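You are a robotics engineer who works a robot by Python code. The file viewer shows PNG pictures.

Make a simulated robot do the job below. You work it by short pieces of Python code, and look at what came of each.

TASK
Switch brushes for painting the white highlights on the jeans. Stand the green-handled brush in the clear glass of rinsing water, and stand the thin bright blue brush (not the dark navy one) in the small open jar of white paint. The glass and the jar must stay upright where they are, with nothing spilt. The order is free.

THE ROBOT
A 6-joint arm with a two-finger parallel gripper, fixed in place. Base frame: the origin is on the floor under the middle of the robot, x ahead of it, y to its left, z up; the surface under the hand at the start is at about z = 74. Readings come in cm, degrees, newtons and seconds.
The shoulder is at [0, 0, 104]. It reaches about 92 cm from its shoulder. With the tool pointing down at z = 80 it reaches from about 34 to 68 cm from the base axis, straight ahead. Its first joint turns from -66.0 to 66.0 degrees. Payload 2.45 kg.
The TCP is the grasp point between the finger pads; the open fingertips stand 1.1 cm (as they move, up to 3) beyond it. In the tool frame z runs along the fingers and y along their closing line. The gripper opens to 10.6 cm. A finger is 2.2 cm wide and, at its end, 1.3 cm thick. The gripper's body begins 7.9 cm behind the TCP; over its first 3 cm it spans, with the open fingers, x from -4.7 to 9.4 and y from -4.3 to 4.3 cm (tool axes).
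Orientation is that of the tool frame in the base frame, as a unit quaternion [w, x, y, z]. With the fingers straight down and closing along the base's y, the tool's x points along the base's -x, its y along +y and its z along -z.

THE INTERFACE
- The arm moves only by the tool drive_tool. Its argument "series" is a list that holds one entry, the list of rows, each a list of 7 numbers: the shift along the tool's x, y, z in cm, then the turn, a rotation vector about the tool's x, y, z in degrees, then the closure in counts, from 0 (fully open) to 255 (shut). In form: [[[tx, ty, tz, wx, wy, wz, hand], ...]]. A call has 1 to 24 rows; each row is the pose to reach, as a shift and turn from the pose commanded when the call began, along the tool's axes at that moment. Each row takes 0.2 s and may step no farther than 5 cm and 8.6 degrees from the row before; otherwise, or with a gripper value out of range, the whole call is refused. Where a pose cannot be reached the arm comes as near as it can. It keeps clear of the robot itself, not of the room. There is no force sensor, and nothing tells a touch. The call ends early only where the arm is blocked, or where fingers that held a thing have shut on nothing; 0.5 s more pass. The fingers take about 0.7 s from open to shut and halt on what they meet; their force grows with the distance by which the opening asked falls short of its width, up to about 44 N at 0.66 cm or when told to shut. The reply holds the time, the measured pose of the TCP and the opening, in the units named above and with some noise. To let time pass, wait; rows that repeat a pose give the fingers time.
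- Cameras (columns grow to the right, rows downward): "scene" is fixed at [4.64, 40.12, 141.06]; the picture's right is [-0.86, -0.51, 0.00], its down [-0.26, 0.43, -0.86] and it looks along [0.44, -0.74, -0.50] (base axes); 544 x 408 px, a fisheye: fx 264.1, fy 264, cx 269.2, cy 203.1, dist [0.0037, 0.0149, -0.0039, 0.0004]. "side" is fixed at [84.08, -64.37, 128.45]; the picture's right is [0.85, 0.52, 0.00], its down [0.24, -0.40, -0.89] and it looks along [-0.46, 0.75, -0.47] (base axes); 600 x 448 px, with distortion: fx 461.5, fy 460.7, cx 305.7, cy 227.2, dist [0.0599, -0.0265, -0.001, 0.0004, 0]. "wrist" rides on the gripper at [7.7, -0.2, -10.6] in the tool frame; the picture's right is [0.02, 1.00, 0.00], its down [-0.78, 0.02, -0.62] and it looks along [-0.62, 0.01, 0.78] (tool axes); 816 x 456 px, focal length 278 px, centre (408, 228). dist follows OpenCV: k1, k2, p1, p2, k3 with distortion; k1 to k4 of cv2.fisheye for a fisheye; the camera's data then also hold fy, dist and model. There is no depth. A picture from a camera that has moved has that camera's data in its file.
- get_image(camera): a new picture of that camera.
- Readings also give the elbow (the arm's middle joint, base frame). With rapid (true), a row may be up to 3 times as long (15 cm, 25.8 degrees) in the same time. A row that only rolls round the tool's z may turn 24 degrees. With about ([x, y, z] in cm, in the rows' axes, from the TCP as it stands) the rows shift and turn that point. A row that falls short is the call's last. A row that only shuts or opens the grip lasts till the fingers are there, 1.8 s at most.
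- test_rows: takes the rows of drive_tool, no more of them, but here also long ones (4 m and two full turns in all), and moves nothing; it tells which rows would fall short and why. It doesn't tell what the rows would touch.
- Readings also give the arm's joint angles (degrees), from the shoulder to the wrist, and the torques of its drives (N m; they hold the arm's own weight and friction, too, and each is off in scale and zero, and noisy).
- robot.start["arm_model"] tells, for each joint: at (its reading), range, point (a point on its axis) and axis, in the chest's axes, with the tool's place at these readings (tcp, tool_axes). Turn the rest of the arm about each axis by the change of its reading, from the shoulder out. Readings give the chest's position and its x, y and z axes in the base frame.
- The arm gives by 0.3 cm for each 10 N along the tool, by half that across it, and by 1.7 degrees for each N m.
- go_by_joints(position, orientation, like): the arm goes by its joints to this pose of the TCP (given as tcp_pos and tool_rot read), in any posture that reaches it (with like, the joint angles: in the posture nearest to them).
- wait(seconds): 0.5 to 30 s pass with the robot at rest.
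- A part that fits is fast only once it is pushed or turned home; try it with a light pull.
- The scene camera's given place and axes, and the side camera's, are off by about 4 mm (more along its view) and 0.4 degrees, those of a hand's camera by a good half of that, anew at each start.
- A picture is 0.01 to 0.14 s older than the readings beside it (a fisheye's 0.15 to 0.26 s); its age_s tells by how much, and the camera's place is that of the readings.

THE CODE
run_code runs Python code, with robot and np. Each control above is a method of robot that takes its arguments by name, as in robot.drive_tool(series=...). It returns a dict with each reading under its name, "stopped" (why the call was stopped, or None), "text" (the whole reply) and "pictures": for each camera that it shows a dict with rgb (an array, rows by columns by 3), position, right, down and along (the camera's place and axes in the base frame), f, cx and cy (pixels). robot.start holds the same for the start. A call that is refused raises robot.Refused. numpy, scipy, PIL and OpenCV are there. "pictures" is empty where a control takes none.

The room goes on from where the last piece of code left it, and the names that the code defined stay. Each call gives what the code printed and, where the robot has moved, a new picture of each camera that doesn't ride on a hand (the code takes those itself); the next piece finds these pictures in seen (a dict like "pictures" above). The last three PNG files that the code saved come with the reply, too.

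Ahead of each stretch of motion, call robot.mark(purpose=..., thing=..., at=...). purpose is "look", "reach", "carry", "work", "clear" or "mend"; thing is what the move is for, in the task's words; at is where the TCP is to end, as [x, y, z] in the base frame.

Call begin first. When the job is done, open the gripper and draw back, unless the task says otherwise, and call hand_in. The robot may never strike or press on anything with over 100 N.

Request:
begin()

```text
The code runs in /workdir/runs/start0.
clock: 0.0
tcp_pos: [29.25, 22.14, 109.42]
tool_rot: [0.0, 0.0, 1.0, 0.0]
gripper_width: 10.59
joint angles: [-37.2, -3.5, 0.0, 96.2, 0.0, 90.0, 37.2]
joint torques: [0.2, -7.03, 0.03, -10.96, -0.01, 0.05, 0.03]
elbow: [-1.39, -1.07, 135.16]
chest position: [0.07, -0.04, 104.07]
chest axes: [[1.0, -0.0002, 0.0], [0.0002, 1.0, 0.0], [0.0, 0.0, 1.0]]
at 0 s; pictures: scene, side
```

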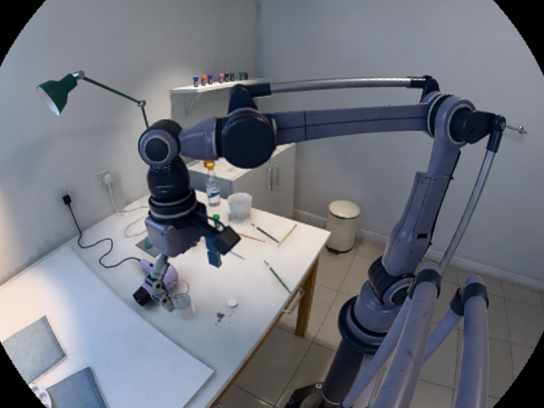

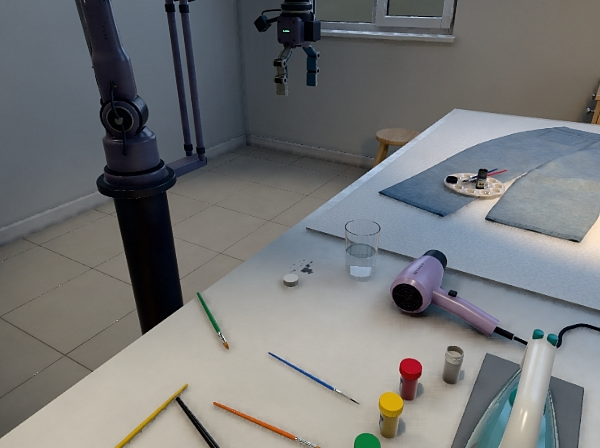

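```python
from PIL import Image
import cv2, json
print({k:v for k,v in robot.start.items() if k not in('pictures','text')})
pics={}
for c in ['scene','side','wrist']:
    r=robot.get_image(camera=c)
    p=r['pictures'][c]; pics[c]=p
    print(c,{k:v for k,v in p.items() if k!='rgb'})
def save(rgb,name,scale=1,box=None):
    im=Image.fromarray(np.asarray(rgb).astype(np.uint8))
    if box: im=im.crop(box)
    im=im.resize((int(im.width*scale),int(im.height*scale)),Image.BICUBIC); im.save(name)
save(pics['scene']['rgb'],'a.png',4,(110,170,340,400))
save(pics['side']['rgb'],'b.png',3,(150,190,520,448))
save(pics['wrist']['rgb'],'c.png',1.5)
```

```text
{'stopped': None, 'clock': 0.0, 'tcp_pos': [29.25, 22.14, 109.42], 'tool_rot': [0.0, 0.0, 1.0, 0.0], 'gripper_width': 10.59, 'joint angles': [-37.2, -3.5, 0.0, 96.2, 0.0, 90.0, 37.2], 'joint torques': [0.2, -7.03, 0.03, -10.96, -0.01, 0.05, 0.03], 'elbow': [-1.39, -1.07, 135.16], 'chest position': [0.07, -0.04, 104.07], 'chest axes': [[1.0, -0.0002, 0.0], [0.0002, 1.0, 0.0], [0.0, 0.0, 1.0]], 'arm_model': {'at': [-37.22, -3.46, 0.0, 96.19, 0.04, 89.96, 37.22], 'range': [[-64.0, 64.0], [-52.0, 84.0], [0.0, 0.0], [28.0, 167.0], [-164.0, 164.0], [-115.0, 115.0], [-172.0, 172.0]], 'point': [[0.0, 0.0, -11.5], [0.0, 0.0, 0.0], [-0.45, -0.34, 9.34], [-1.5, -1.14, 31.14], [21.3, 16.18, 28.04], [29.26, 22.23, 28.04], [29.26, 22.24, 21.64]], 'axis': [[0.0, 0.0, -1.0], [0.0, 0.0, 0.0], [0.0, 0.0, 0.0], [0.0, 0.0, 0.0], [0.7963, 0.6049, 0.0], [-0.6049, 0.7963, 0.0006], [0.0002, 0.0009, -1.0]], 'slides': [False, False, False, False, False, False, False], 'tcp': [29.27, 22.25, 5.44], 'tool_axes': [[-1.0, -0.0001, -0.0002], [0.0, 1.0, 0.0009], [0.0002, 0.0009, -1.0]]}}
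scene {'position': array([  4.64,  40.12, 141.06]), 'right': array([-0.8621, -0.5067,  0.    ]), 'down': array([-0.2553,  0.4344, -0.8638]), 'along': array([ 0.4377, -0.7447, -0.5039]), 'f': 264.1, 'cx': 269.2, 'cy': 203.1, 'fy': 264.0, 'dist': array([ 0.0037,  0.0149, -0.0039,  0.0004]), 'model': 'fisheye', 'age_s': 0.203}
side {'position': array([ 84.08, -64.37, 128.45]), 'right': array([0.8523, 0.523 , 0.    ]), 'down': array([ 0.2434, -0.3967, -0.8851]), 'along': array([-0.4629,  0.7544, -0.4654]), 'f': 461.5, 'cx': 305.7, 'cy': 227.2, 'fy': 460.7, 'dist': array([ 0.0599, -0.0265, -0.001 ,  0.0004,  0.    ]), 'model': 'radial', 'age_s': 0.051}
wrist {'position': array([ 21.57,  22.09, 119.94]), 'right': array([-2.140e-02,  9.998e-01,  9.000e-04]), 'down': array([0.7829, 0.0162, 0.622 ]), 'along': array([ 0.6218,  0.014 , -0.7831]), 'f': 278.4, 'cx': 408.0, 'cy': 228.0, 'age_s': 0.051}
at 0 s; pictures: a.png, b.png, c.png
```

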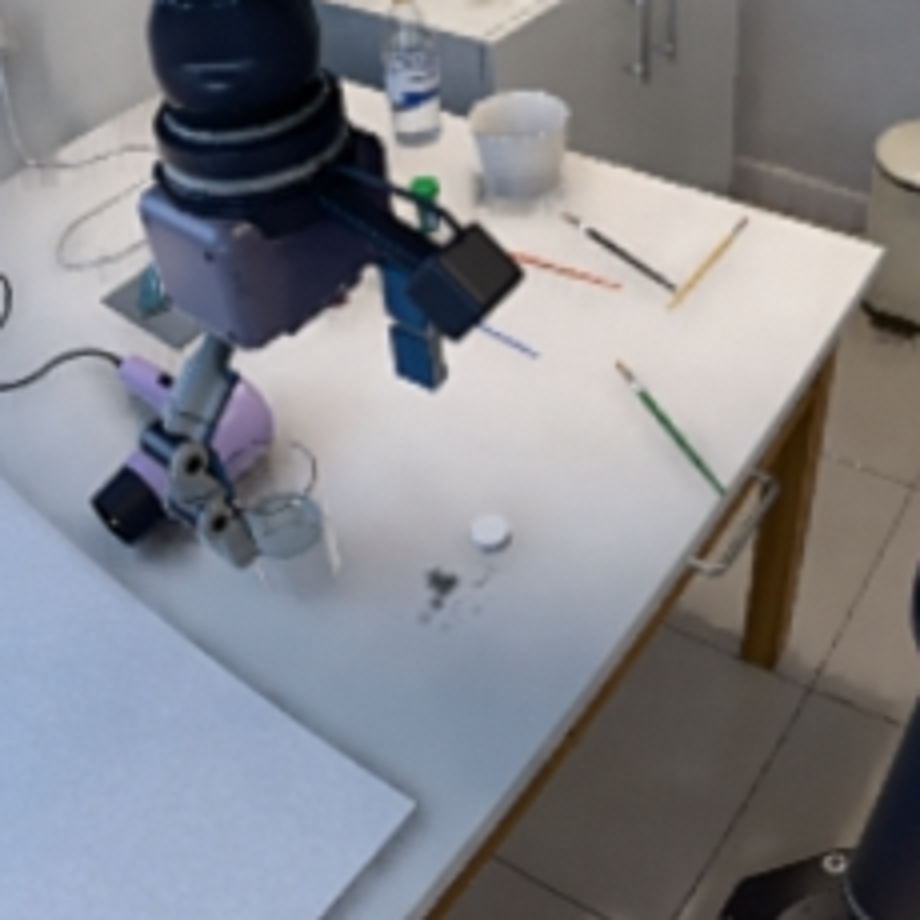

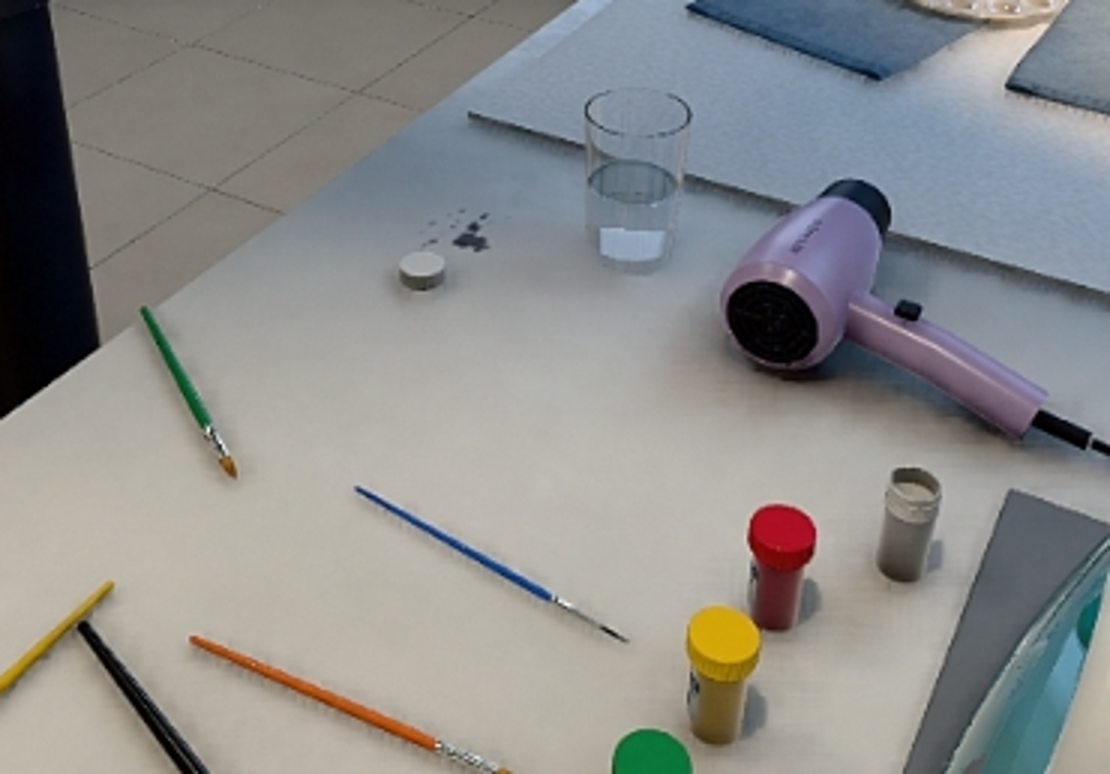

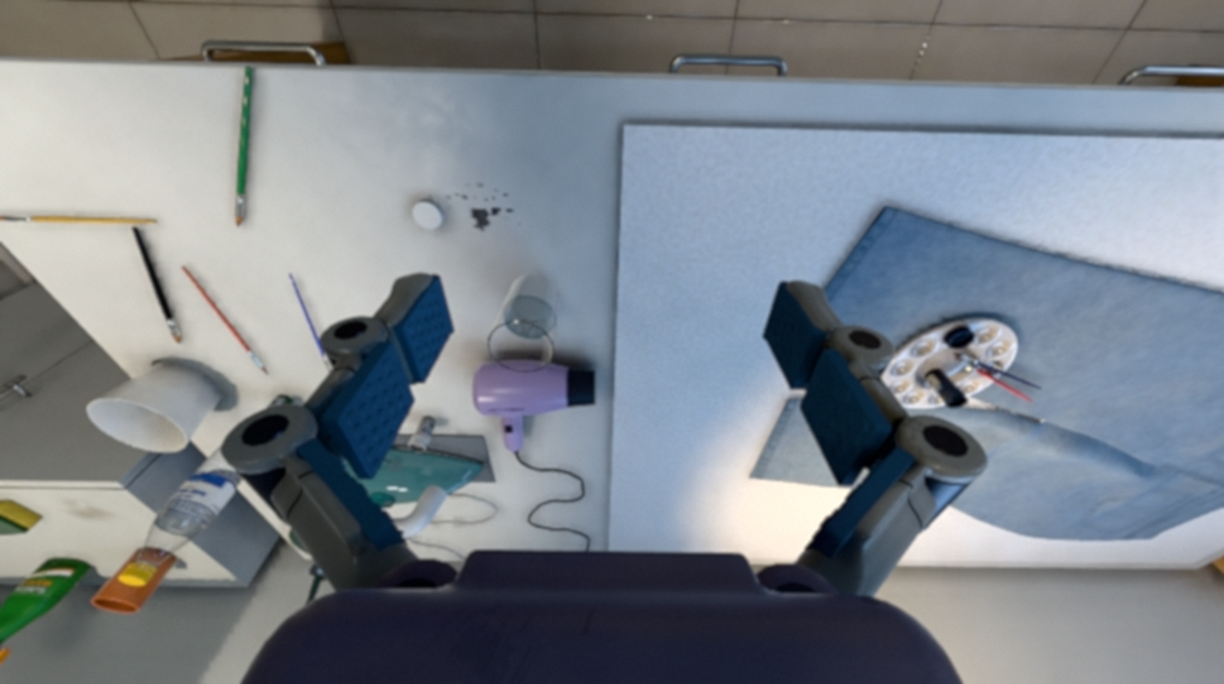

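```python
from scipy.spatial.transform import Rotation as Rot
from PIL import ImageDraw
def ray(p,u,v):
    K=np.array([[p['f'],0,p['cx']],[0,p.get('fy',p['f']),p['cy']],[0,0,1.]])
    pt=np.array([[[u,v]]],float)
    if p.get('model')=='fisheye': x,y=cv2.fisheye.undistortPoints(pt,K,np.array(p['dist']))[0,0]
    elif p.get('model')=='radial': x,y=cv2.undistortPoints(pt,K,np.array(p['dist']))[0,0]
    else: x,y=(u-p['cx'])/p['f'],(v-p['cy'])/p['f']
    d=x*np.array(p['right'])+y*np.array(p['down'])+np.array(p['along'])
    return np.array(p['position'],float),d/np.linalg.norm(d)
def onz(p,u,v,z):
    o,d=ray(p,u,v); return o+d*(z-o[2])/d[2]
def proj(p,X):
    X=np.atleast_2d(np.array(X,float))-np.array(p['position'])
    M=np.array([p['right'],p['down'],p['along']]); C=X@M.T
    K=np.array([[p['f'],0,p['cx']],[0,p.get('fy',p['f']),p['cy']],[0,0,1.]])
    if p.get('model')=='fisheye': return cv2.fisheye.projectPoints(C[None],np.zeros(3),np.zeros(3),K,np.array(p['dist']))[0].reshape(-1,2)
    if p.get('model')=='radial': return cv2.projectPoints(C,np.zeros(3),np.zeros(3),K,np.array(p['dist']))[0].reshape(-1,2)
    return np.c_[C[:,0]/C[:,2]*p['f']+p['cx'],C[:,1]/C[:,2]*p['f']+p['cy']]
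def tri(obs):
    A=np.zeros((3,3));b=np.zeros(3);R=[]
    for p,u,v in obs:
        o,d=ray(p,u,v);M=np.eye(3)-np.outer(d,d);A+=M;b+=M@o;R.append((M,o))
    X=np.linalg.solve(A,b)
    return X.round(2),[round(float(np.linalg.norm(M@(X-o))),2) for M,o in R]
def zoom(p,name,box,s=8,step=10,pts=None):
    im=Image.fromarray(np.asarray(p['rgb']).clip(0,255).astype(np.uint8)).crop(box)
    im=im.resize((im.width*s,im.height*s),Image.BICUBIC); d=ImageDraw.Draw(im)
    for u in range((box[0]+step-1)//step*step,box[2],step):
        x=(u-box[0]+.5)*s; d.line([(x,0),(x,8)],fill='red'); d.text((x+2,8),str(u),fill='red')
        for v in range((box[1]+step-1)//step*step,box[3],step):
            y=(v-box[1]+.5)*s; d.ellipse([x-1,y-1,x+1,y+1],fill='red')
    for v in range((box[1]+step-1)//step*step,box[3],step):
        y=(v-box[1]+.5)*s; d.line([(0,y),(8,y)],fill='red'); d.text((10,y-5),str(v),fill='red')
    if pts is not None:
        for u,v in proj(p,pts):
            x=(u-box[0]+.5)*s;y=(v-box[1]+.5)*s; d.ellipse([x-1.5,y-1.5,x+1.5,y+1.5],fill='lime')
    im.save(name)
def avg(c,n=6):
    L=[robot.get_image(camera=c)['pictures'][c] for i in range(n)]
    p=dict(L[-1]); p['rgb']=np.mean([l['rgb'] for l in L],0)
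    for k in ('position','right','down','along'): p[k]=np.mean([l[k] for l in L],0)
    return p
P0={c:avg(c) for c in ['scene','side','wrist']}
zoom(P0['side'],'a.png',(180,280,370,420),6)
zoom(P0['side'],'b.png',(330,205,400,290),12)
zoom(P0['side'],'c.png',(370,330,500,448),9)
```

```text
at 0 s; pictures: a.png, b.png, c.png
```

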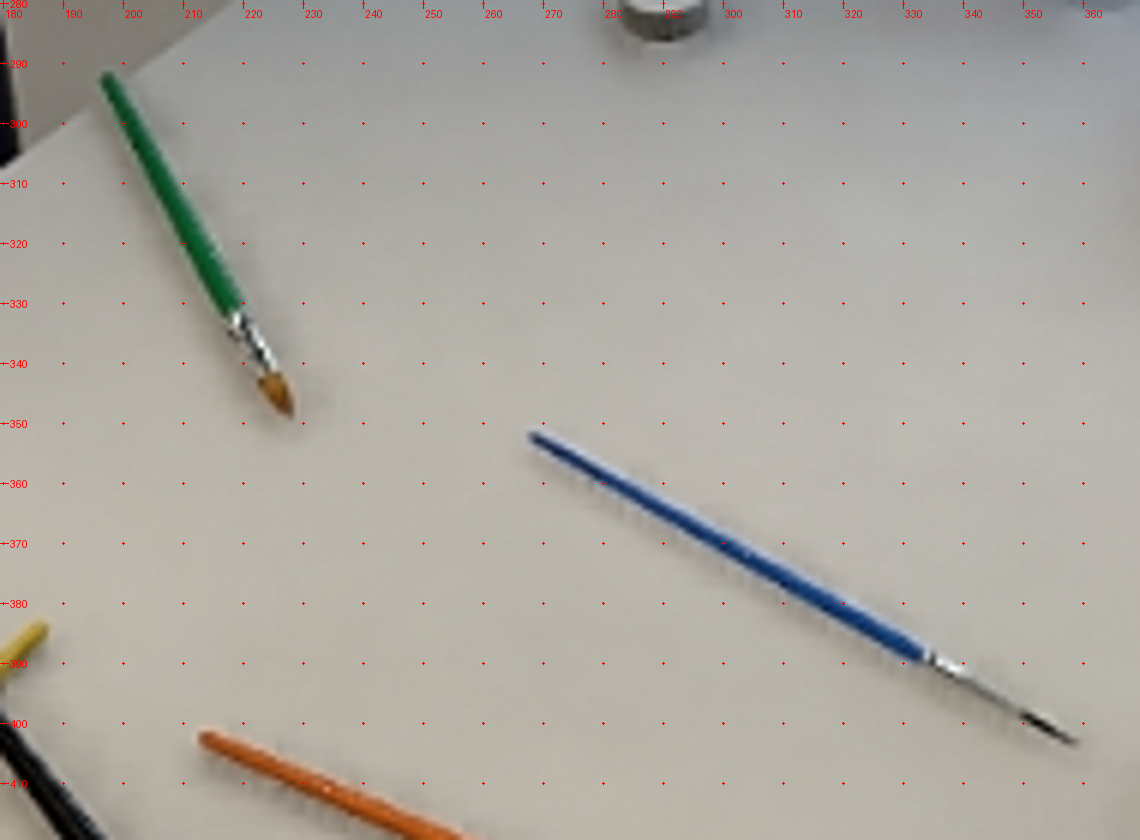

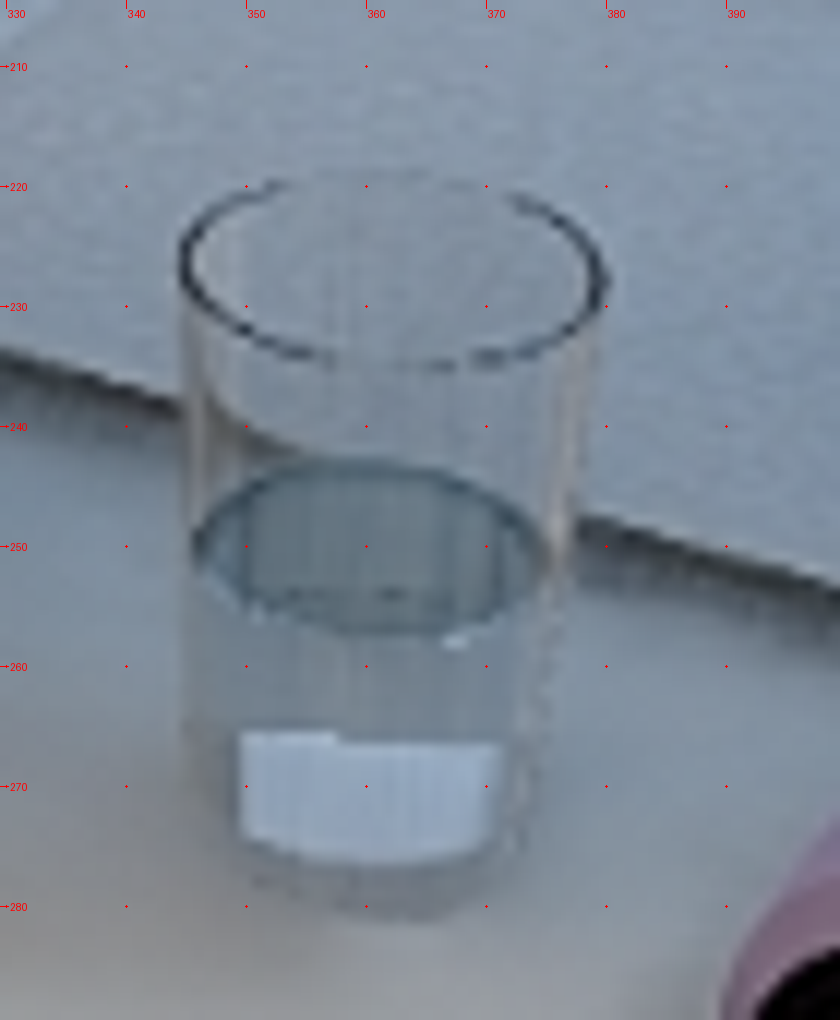

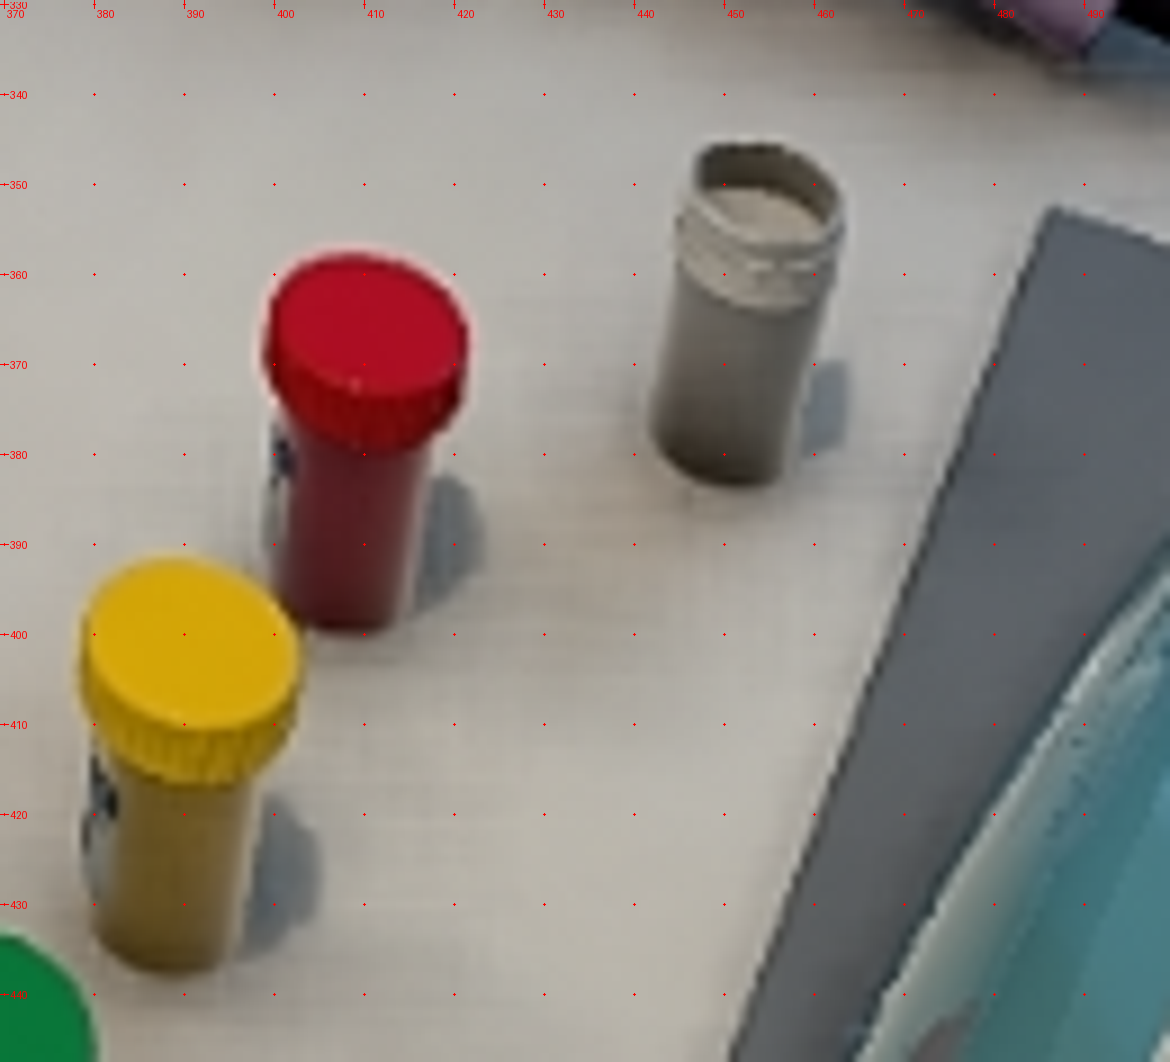

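```python
zoom(P0['wrist'],'a.png',(70,30,250,260),5)
zoom(P0['wrist'],'b.png',(240,120,420,370),5)
zoom(P0['scene'],'c.png',(160,210,310,340),7)
```

```text
at 0 s; pictures: a.png, b.png, c.png
```

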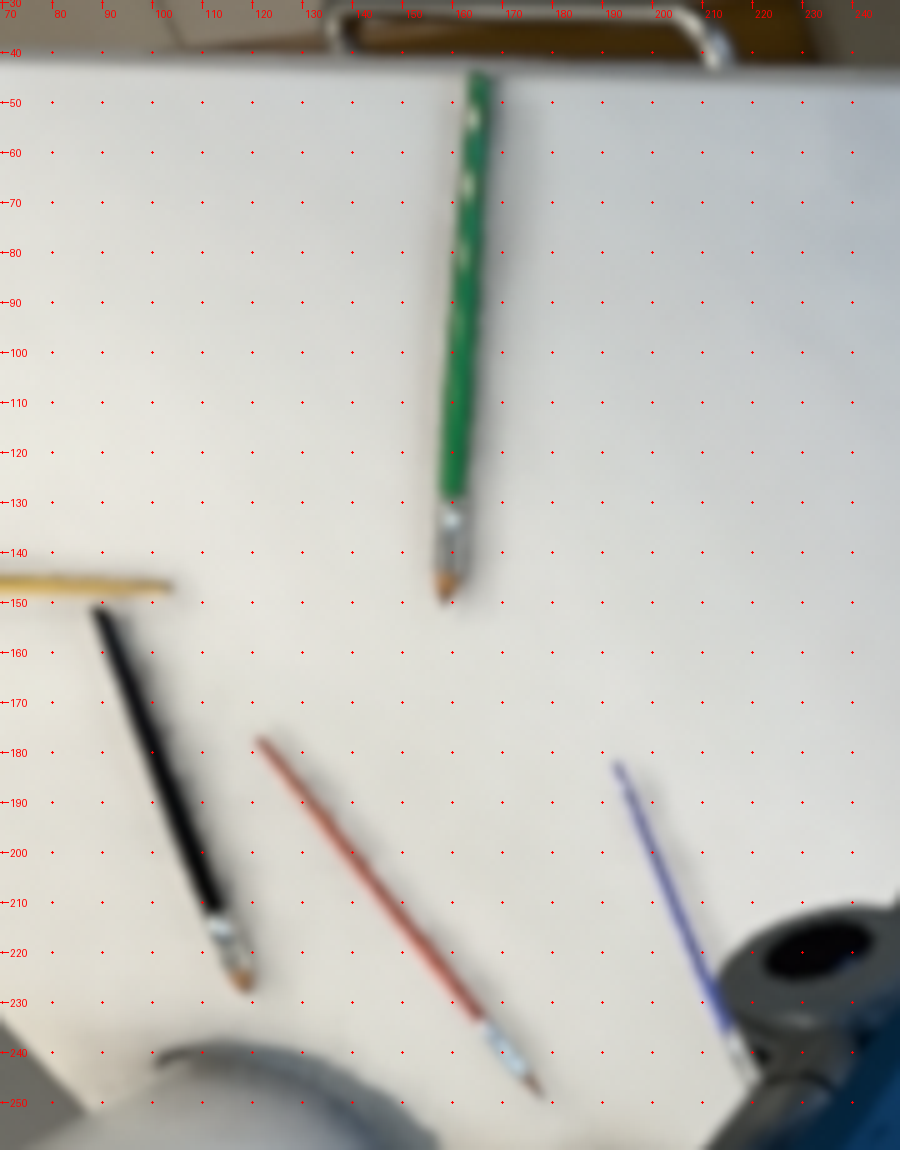

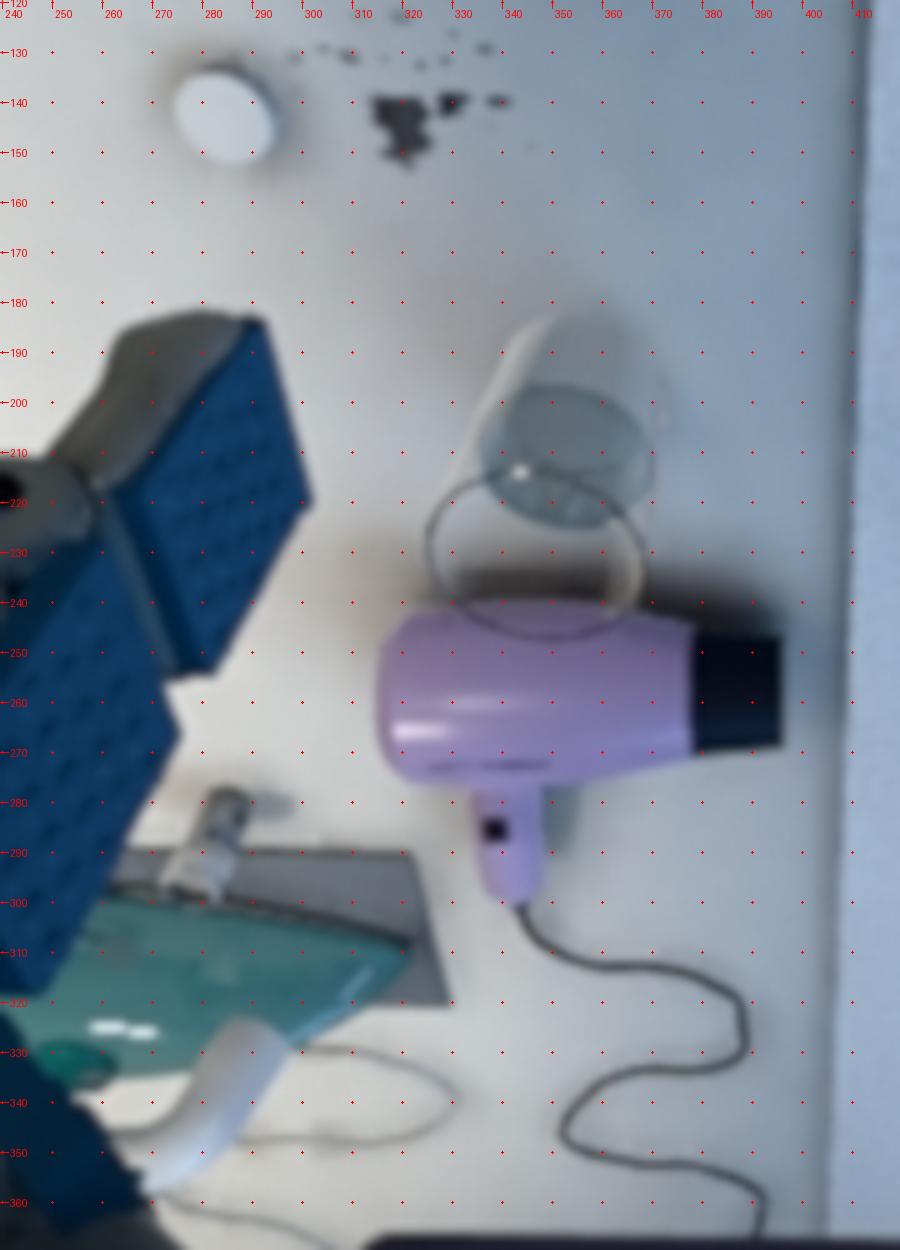

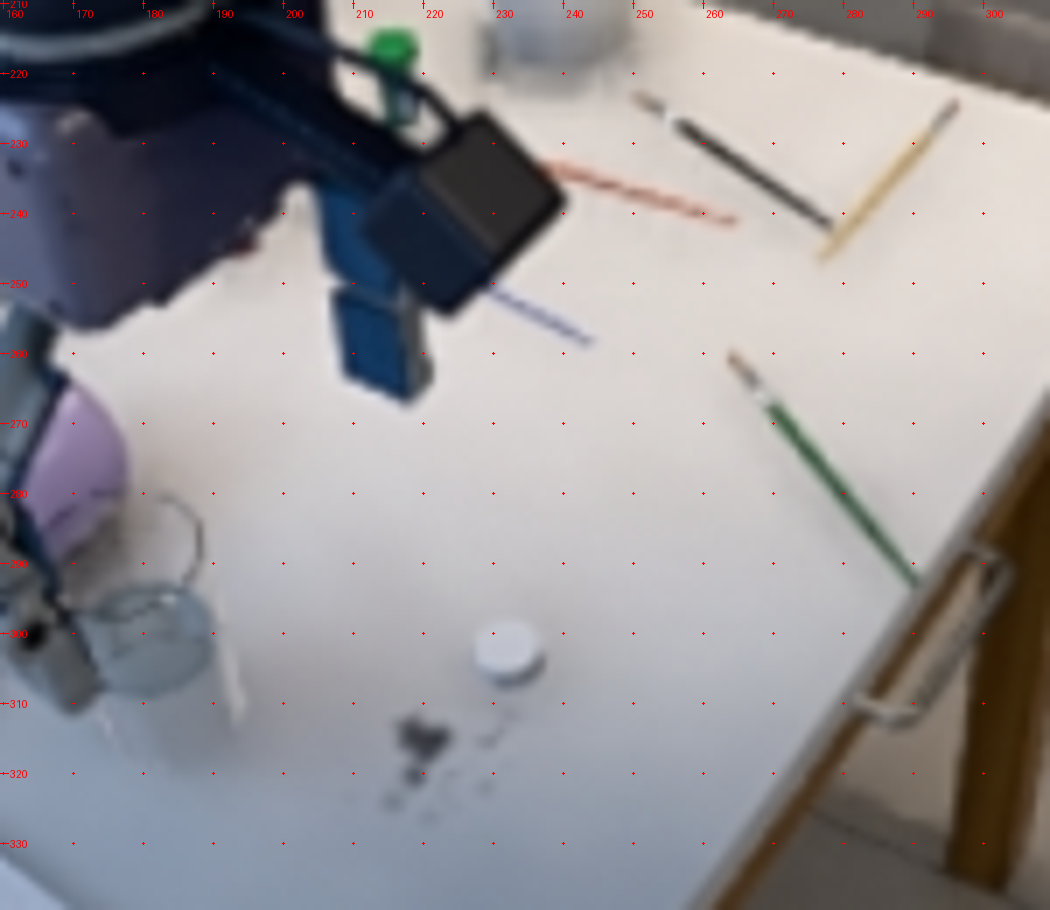

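```python
S,W,C=P0['side'],P0['wrist'],P0['scene']
F={
'g_end':[(S,197.2,291.8),(W,165.3,44),(C,290.7,293.3)],
'g_fer':[(S,218.3,331.3),(W,160,129),(C,269.6,267.5)],
'g_tip':[(S,227.7,348.6),(W,158.5,150),(C,263.8,259.8)],
'b_end':[(S,268,352),(W,192.7,182),(C,244,258.6)],
'b_fer':[(S,333.3,388.7),(W,215.5,236.3)],
'o_end':[(S,212.8,402.2),(W,121.3,177.2),(C,264.7,241.2)],
'y_end':[(S,187,384),(W,104,147),(C,276.7,247)],
'lid':[(S,290.7,278.3),(W,284.5,143.3),(C,231.8,302)],
'stain':[(S,307,270.3),(W,320,144.5),(C,220,315)],
'glassrim':[(S,362.2,227),(W,346.7,230.5)],
'water':[(S,360,250),(W,353,211),(C,180.5,301)],
'jar':[(S,454.7,351),(W,278,296)],
}
for k,o in F.items(): print(k,tri(o),[onz(p,u,v,74.3).round(1) for p,u,v in o])
print(onz(S,359,403.3,74.2),onz(S,449.5,377.5,74),onz(S,359.5,273.5,74))
zoom(S,'a.png',(430,150,530,210),10)
zoom(W,'b.png',(580,200,710,290),8)
zoom(S,'c.png',(380,240,600,448),5)
```

```text
g_end (array([ 26.58, -11.42,  74.49]), [0.16, 0.5, 0.52]) [array([ 26.3, -11.4,  74.3]), array([ 26.3, -11.1,  74.3]), array([ 27.1, -11.9,  74.3])]
g_fer (array([ 38.33, -18.32,  74.67]), [0.35, 0.59, 0.67]) [array([ 37.7, -18.2,  74.3]), array([ 38. , -18. ,  74.3]), array([ 39.3, -19.1,  74.3])]
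g_tip (array([ 42.23, -20.73,  74.49]), [0.18, 0.73, 0.78]) [array([ 42. , -20.7,  74.3]), array([ 41.7, -20.1,  74.3]), array([ 43.2, -21.5,  74.3])]
b_end (array([ 48.56, -17.7 ,  74.43]), [0.39, 0.81, 1.02]) [array([ 48.2, -17.9,  74.3]), array([ 47.8, -17.1,  74.3]), array([ 49.9, -18.3,  74.3])]
b_fer (array([ 61.11, -18.67,  73.94]), [0.14, 0.14]) [array([ 61.2, -19.1,  74.3]), array([ 60.9, -18.3,  74.3])]
o_end (array([ 47.67, -30.4 ,  74.46]), [0.22, 0.73, 0.79]) [array([ 47.4, -30.4,  74.3]), array([ 47. , -29.7,  74.3]), array([ 48.7, -31.2,  74.3])]
y_end (array([ 41.89, -29.79,  74.38]), [0.17, 0.67, 0.71]) [array([ 41.7, -29.8,  74.3]), array([ 41.3, -29.1,  74.3]), array([ 42.7, -30.5,  74.3])]
lid (array([40.23,  1.63, 75.04]), [0.25, 0.56, 0.68]) [array([39.5,  2.3, 74.3]), array([40. ,  1.7, 74.3]), array([41.4,  0.9, 74.3])]
stain (array([40.72,  7.22, 74.08]), [0.24, 0.57, 0.69]) [array([40.8,  6.6, 74.3]), array([40.1,  7.6, 74.3]), array([41.4,  7. , 74.3])]
glassrim (array([50.3 , 12.74, 84.65]), [0.02, 0.02]) [array([42.3, 30.9, 74.3]), array([58.7, 10. , 74.3])]
water (array([50.55, 12.69, 79.53]), [0.43, 0.51, 0.78]) [array([46.8, 20.3, 74.3]), array([53.7, 11.8, 74.3]), array([55.5, 10.1, 74.3])]
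jar (array([75.14, -6.99, 78.99]), [0.15, 0.15]) [array([74.4, -1.4, 74.3]), array([ 81. , -10.3,  74.3])]
[ 65.59524773 -19.4203778   74.2       ] [75.27310241 -7.30085879 74.        ] [50.75298408 11.81076211 74.        ]
at 0 s; pictures: a.png, b.png, c.png
```

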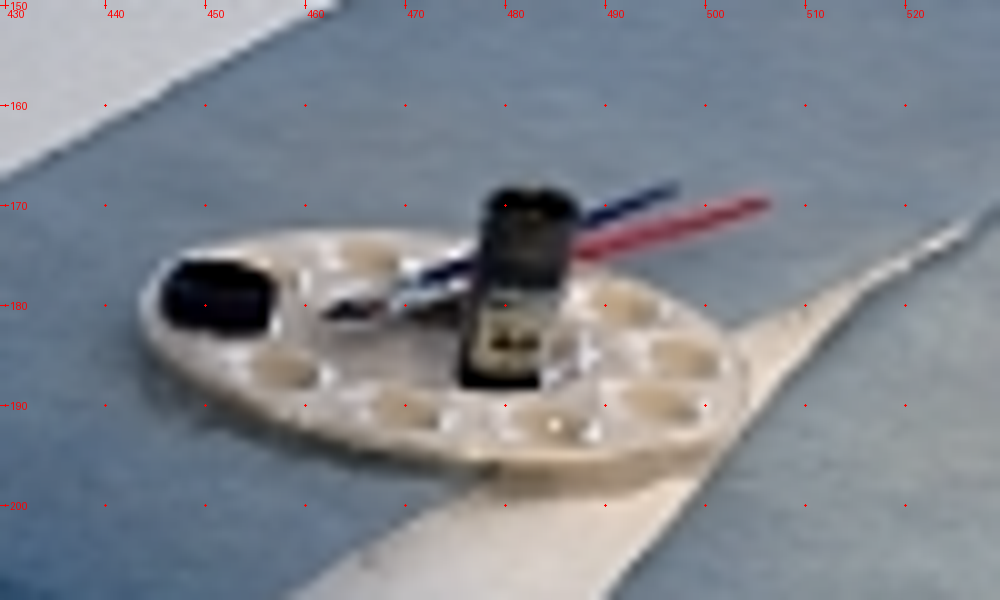

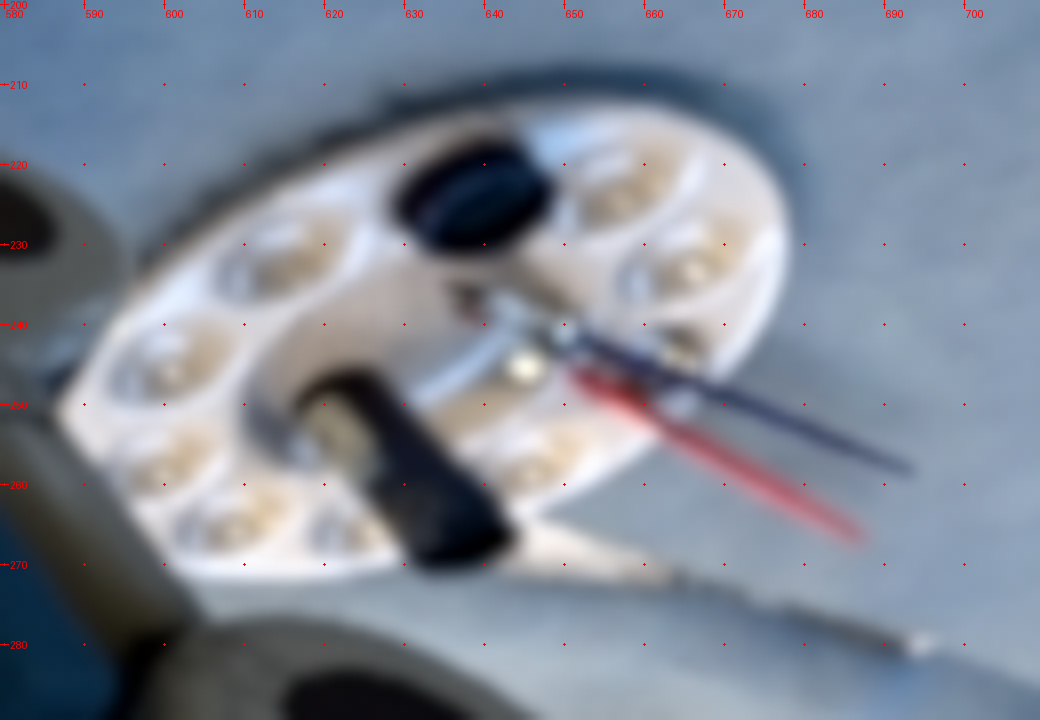

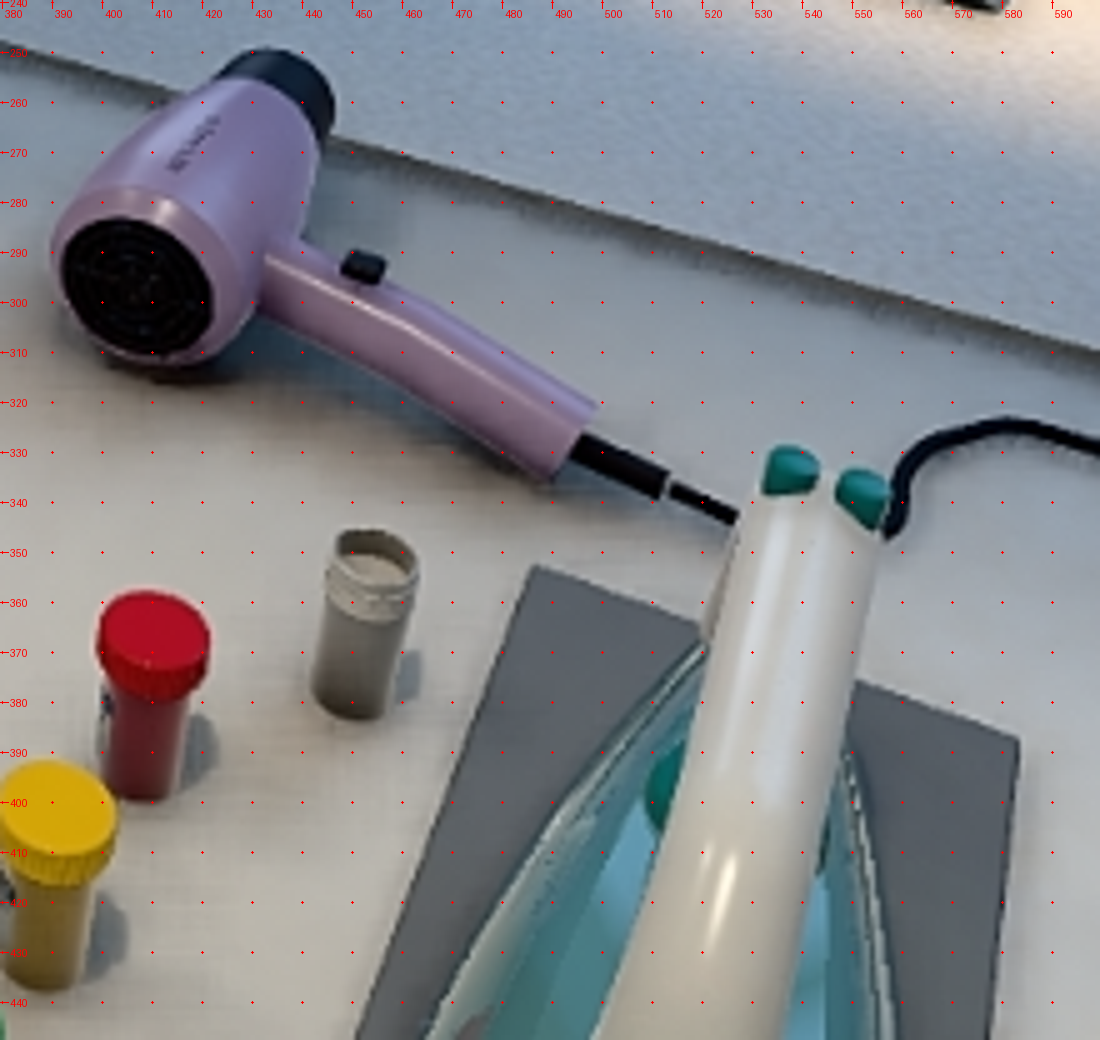

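```python
from scipy.spatial.transform import Slerp, RotationSpline
from scipy.interpolate import CubicSpline, PchipInterpolator
def q2R(q): return Rot.from_quat([q[1],q[2],q[3],q[0]])
R0=q2R([0,0,1,0])
cmd={'p':np.array([29.27,22.2,109.43]),'R':R0,'g':0}
def Rz(a): return Rot.from_euler('z',a,degrees=True)
def Ry(a): return Rot.from_euler('y',a,degrees=True)
def Rdown(yaw,tilt=0): return Rz(yaw)*Ry(-tilt)*R0   # tilt: fingers lean toward heading
def Rside(az,pitch):  # fingers horizontal toward az, pitched down; tool x up
    return Rz(az)*Ry(pitch)*Rot.from_matrix(np.array([[0,0,1],[0,-1,0],[1,0,0]]).T)
def rows_of(poses,base=None):
    b=base or cmd
    return [[*map(float,b['R'].inv().apply(np.array(p)-b['p'])),*map(float,(b['R'].inv()*R).as_rotvec(degrees=True)),int(round(g))] for p,R,g in poses]
def test(poses):
    r=robot.test_rows(series=[rows_of(poses)]); print(r['text']); return r
def ik(p,R):
    M=R.as_matrix(); w=np.array(p)-22.6*M[:,2]-[0,0,104]
    yaw=np.arctan2(w[1],w[0]); r=np.hypot(w[0],w[1]); d=np.hypot(r,w[2])
    L1=31.2;L2=np.hypot(38.63,3.1)
    c=(L1**2+d*d-L2**2)/(2*L1*d)
    if abs(c)>1: return None
    a1=np.arctan2(w[2],r)+np.arccos(c); e=L1*np.array([np.cos(a1),np.sin(a1)])
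    a2=np.arctan2(w[2]-e[1],r-e[0])+np.arctan2(3.1,38.63)
    j2=90-np.degrees(a1); j3=-np.degrees(a2)-j2+92.73
    Fm=Rz(np.degrees(yaw))*Ry(-np.degrees(a2))
    Q=Fm.inv()*R*R0.inv()*Ry(90)
    a,b,c=Q.as_euler('XYX',degrees=True)
    return np.round([-np.degrees(yaw),j2,j3,a,b,c,-np.degrees(a2)],1)
print(ik(cmd['p'],R0))
G=np.array([30.6,-13.8,77.1])
for p,R in [(G,Rdown(-30)),(G+[0,0,8],Rdown(-30)),([50,10,100],Rside(90,0)),([50,13,88],Rside(90,22)),([49,10.3,100],Rside(60,5)),([50,13,88],Rside(60,22)),([53.5,-18,77],Rdown(-5)),([72.5,-8,93],Rside(25,0)),([74,-7.5,87],Rside(25,12)),([74,-7.5,87],Rside(0,12)),([74,-7.5,87],Rside(40,12))]:
    print(p,ik(p,R))
test([(G+[0,0,8],Rdown(-30),180),(G,Rdown(-30),180)])
```

```text
[-37.2  -3.5  96.2  -0.   90.   37.2   0. ]
[ 30.6 -13.8  77.1] [ 24.3  24.3 121.5  -0.   36.9   5.7  53.1]
[ 30.6 -13.8  85.1] [ 24.3  10.6 121.6  -0.   50.5   5.7  39.5]
[50, 10, 100] [ 14.1  46.1  83.4  81.4 101.3  52.3  36.8]
[50, 13, 88] [ 9.  49.4 84.7 67.6 82.1 48.5 41.4]
[49, 10.3, 100] [ 13.7  26.9 111.6  98.3  75.1  43.8  45.8]
[50, 13, 88] [  7.4  36.9 108.2  93.6  59.1  41.1  52.4]
[53.5, -18, 77] [ 18.6  53.7  70.6   0.   58.4 -13.6  31.6]
[72.5, -8, 93] [ 18.6  59.6  72.3 123.5  55.9  40.3  39.2]
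[74, -7.5, 87] [ 17.3  63.6  67.  113.   45.7  48.   37.9]
[74, -7.5, 87] [  8.2  58.1  78.  164.8  32.2  11.3  43.4]
[74, -7.5, 87] [20.8 70.9 52.7 94.4 58.9 61.  30.9]
would fall short: row 2 (row 2: joint 3 at its end (1 is at the shoulder); short by 2.5 cm and 0.0 degrees; no clear posture reaches the last pose from here; it does with the tool turned by [-4.0, 14.0, 0.0] degrees about the base axes)
at 0 s; pictures: scene, side
```

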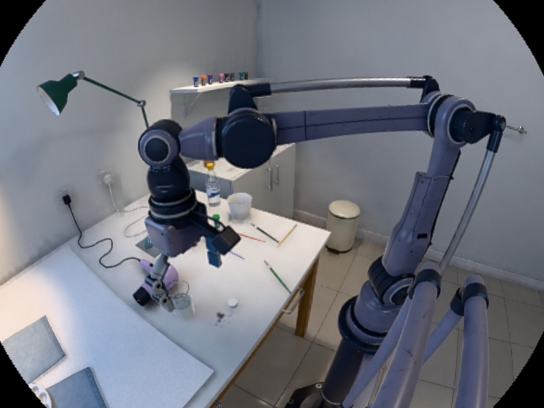

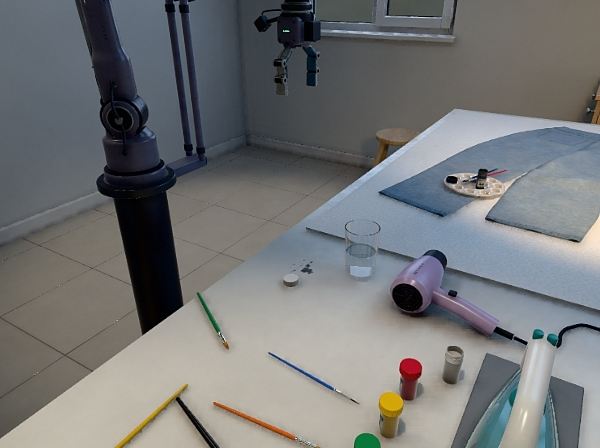

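```python
print(ik([34,0,80],Rdown(0)),ik([68,0,80],Rdown(0)))
ge=np.array([26.35,-11.3,0]); gd=np.array([np.cos(np.radians(-30.3)),np.sin(np.radians(-30.3)),0])
for s in [3,4,5,6,7,8,9,10,12]:
    print(s,[ (t,ik(ge+s*gd+[0,0,77]-gd*2.8*np.sin(np.radians(t)),Rdown(-30.3,t))[-1]) for t in [0,-5,-10,-15,-20,-25]])
for s,t in [(5,-10),(5,-14),(5,-18),(6,-8),(6,-12),(7,-6),(7,-10),(9,0),(11,0)]:
    p=ge+s*gd+[0,0,77]-gd*2.8*np.sin(np.radians(t)); print(s,t,ik(p,Rdown(-30.3,t))[-1],end=' ')
    test([(p+[0,0,8],Rdown(-30.3,t),180),(p,Rdown(-30.3,t),180)])
```

```text
[ -0.   19.6 121.2   0.   42.    0.   48. ] [-0.  76.1 25.4  0.  81.3  0.   8.7]
3 [(0, np.float64(54.6)), (-5, np.float64(53.2)), (-10, np.float64(51.9)), (-15, np.float64(50.7)), (-20, np.float64(49.7)), (-25, np.float64(48.8))]
4 [(0, np.float64(53.9)), (-5, np.float64(52.4)), (-10, np.float64(51.1)), (-15, np.float64(49.9)), (-20, np.float64(48.8)), (-25, np.float64(47.8))]
5 [(0, np.float64(53.2)), (-5, np.float64(51.6)), (-10, np.float64(50.3)), (-15, np.float64(49.0)), (-20, np.float64(47.9)), (-25, np.float64(46.9))]
6 [(0, np.float64(52.4)), (-5, np.float64(50.9)), (-10, np.float64(49.5)), (-15, np.float64(48.2)), (-20, np.float64(47.0)), (-25, np.float64(45.9))]
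7 [(0, np.float64(51.7)), (-5, np.float64(50.1)), (-10, np.float64(48.6)), (-15, np.float64(47.3)), (-20, np.float64(46.0)), (-25, np.float64(44.9))]
8 [(0, np.float64(50.9)), (-5, np.float64(49.3)), (-10, np.float64(47.8)), (-15, np.float64(46.4)), (-20, np.float64(45.1)), (-25, np.float64(43.9))]
9 [(0, np.float64(50.1)), (-5, np.float64(48.4)), (-10, np.float64(46.9)), (-15, np.float64(45.4)), (-20, np.float64(44.1)), (-25, np.float64(42.8))]
10 [(0, np.float64(49.3)), (-5, np.float64(47.6)), (-10, np.float64(46.0)), (-15, np.float64(44.5)), (-20, np.float64(43.1)), (-25, np.float64(41.8))]
12 [(0, np.float64(47.7)), (-5, np.float64(45.9)), (-10, np.float64(44.2)), (-15, np.float64(42.6)), (-20, np.float64(41.1)), (-25, np.float64(39.6))]
5 -10 50.3 every row is in reach
5 -14 49.3 every row is in reach
5 -18 48.3 every row is in reach
6 -8 50.0 every row is in reach
6 -12 48.9 every row is in reach
7 -6 49.8 every row is in reach
7 -10 48.6 every row is in reach
9 0 50.1 every row is in reach
11 0 48.5 every row is in reach
at 0 s; pictures: scene, side
```

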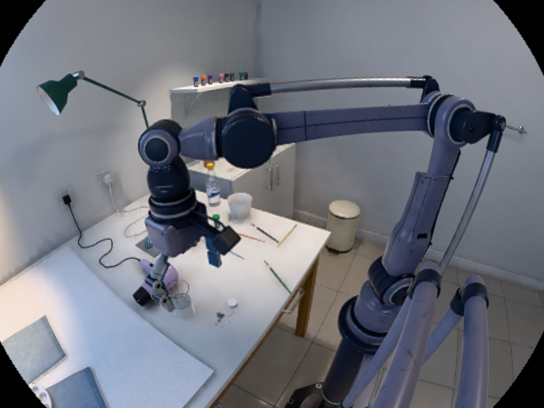

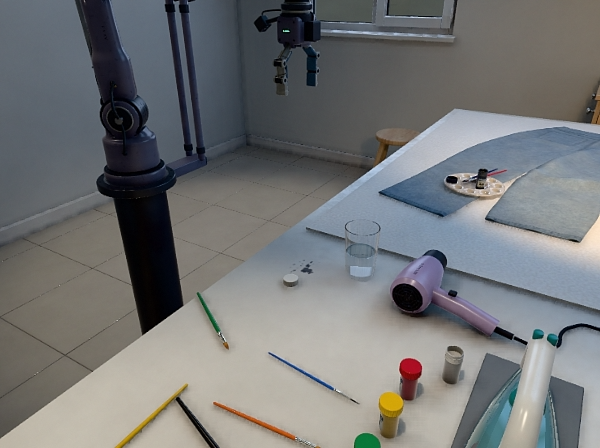

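```python
def drive(poses,show=True):
    r=robot.drive_tool(series=[rows_of(poses)])
    p,R,g=poses[-1]; cmd.update(p=np.array(p,float),R=R,g=g)
    global last; last=r
    if show: print('stopped',r['stopped'],'t',r['clock'],'tcp',r['tcp_pos'],'cmd',cmd['p'].round(2),'rot err',(R.inv()*q2R(r['tool_rot'])).as_rotvec(degrees=True).round(2),'w',r['gripper_width'],'\n q',r['joint angles'],'tau',r['joint torques'])
    return r
def bez(P,t):
    P=[np.array(p,float) for p in P]
    while len(P)>1: P=[(1-t)*a+t*b for a,b in zip(P,P[1:])]
    return P[0]
def sm(t): t=np.clip(t,0,1); return t*t*(3-2*t)
def path(ctrl,R,g,n,base=None,rw=(0,1),gw=(0,1)):
    b=base or cmd; rv=(b['R'].inv()*R).as_rotvec(); out=[]
    for i in range(1,n+1):
        t=i/n
        out.append((bez([b['p']]+list(ctrl),sm(t)),b['R']*Rot.from_rotvec(rv*sm((t-rw[0])/(rw[1]-rw[0]))),b['g']+(g-b['g'])*np.clip((t-gw[0])/(gw[1]-gw[0]),0,1)))
    return out
def steps(poses,base=None):
    b=base or cmd; L=[(b['p'],b['R'],0)]+poses
    return max(np.linalg.norm(a[0]-c[0]) for a,c in zip(L,L[1:])),max(np.degrees((a[1].inv()*c[1]).magnitude()) for a,c in zip(L,L[1:]))
Rg=Rdown(-30.3,-15); zg=Rg.apply([0,0,1])
Gp=ge+4.6*gd+[0,0,74.35]-2.9*zg
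H=Gp-5.5*zg
ps=path([H+[0,8,14],H-6*zg,H],Rg,185,20,gw=(0.1,0.8)); print(Gp,H,steps(ps),ik(Gp,Rg))
t=test(ps)
if 'every row' in t['text'] and steps(ps)[0]<5:
    robot.mark(purpose='reach',thing='green-handled brush',at=Gp.round(1).tolist())
    drive(ps)
    P1={c:avg(c) for c in ['scene','side','wrist']}
    save(P1['wrist']['rgb'],'a.png',1.6)
    zoom(P1['side'],'b.png',(160,200,270,360),7)
```

```text
[ 30.96966285 -13.99951301  77.1511849 ] [ 32.19871051 -14.71771048  82.46377694] (np.float64(4.419710590034162), np.float64(2.521431445135983)) [ 25.2  32.8 109.1   1.6  55.8   4.   49.2]
every row is in reach
stopped None t 4.3 tcp [32.28, -14.76, 82.46] cmd [ 32.2  -14.72  82.46] rot err [ 0.05 -0.01 -0.26] w 2.89 
 q [25.2, 34.5, 0.0, 151.9, 1.1, 104.8, 4.9] tau [0.22, -10.31, -0.04, -5.88, -0.02, 0.36, -0.01]
at 4 s; pictures: scene, side, a.png, b.png
```

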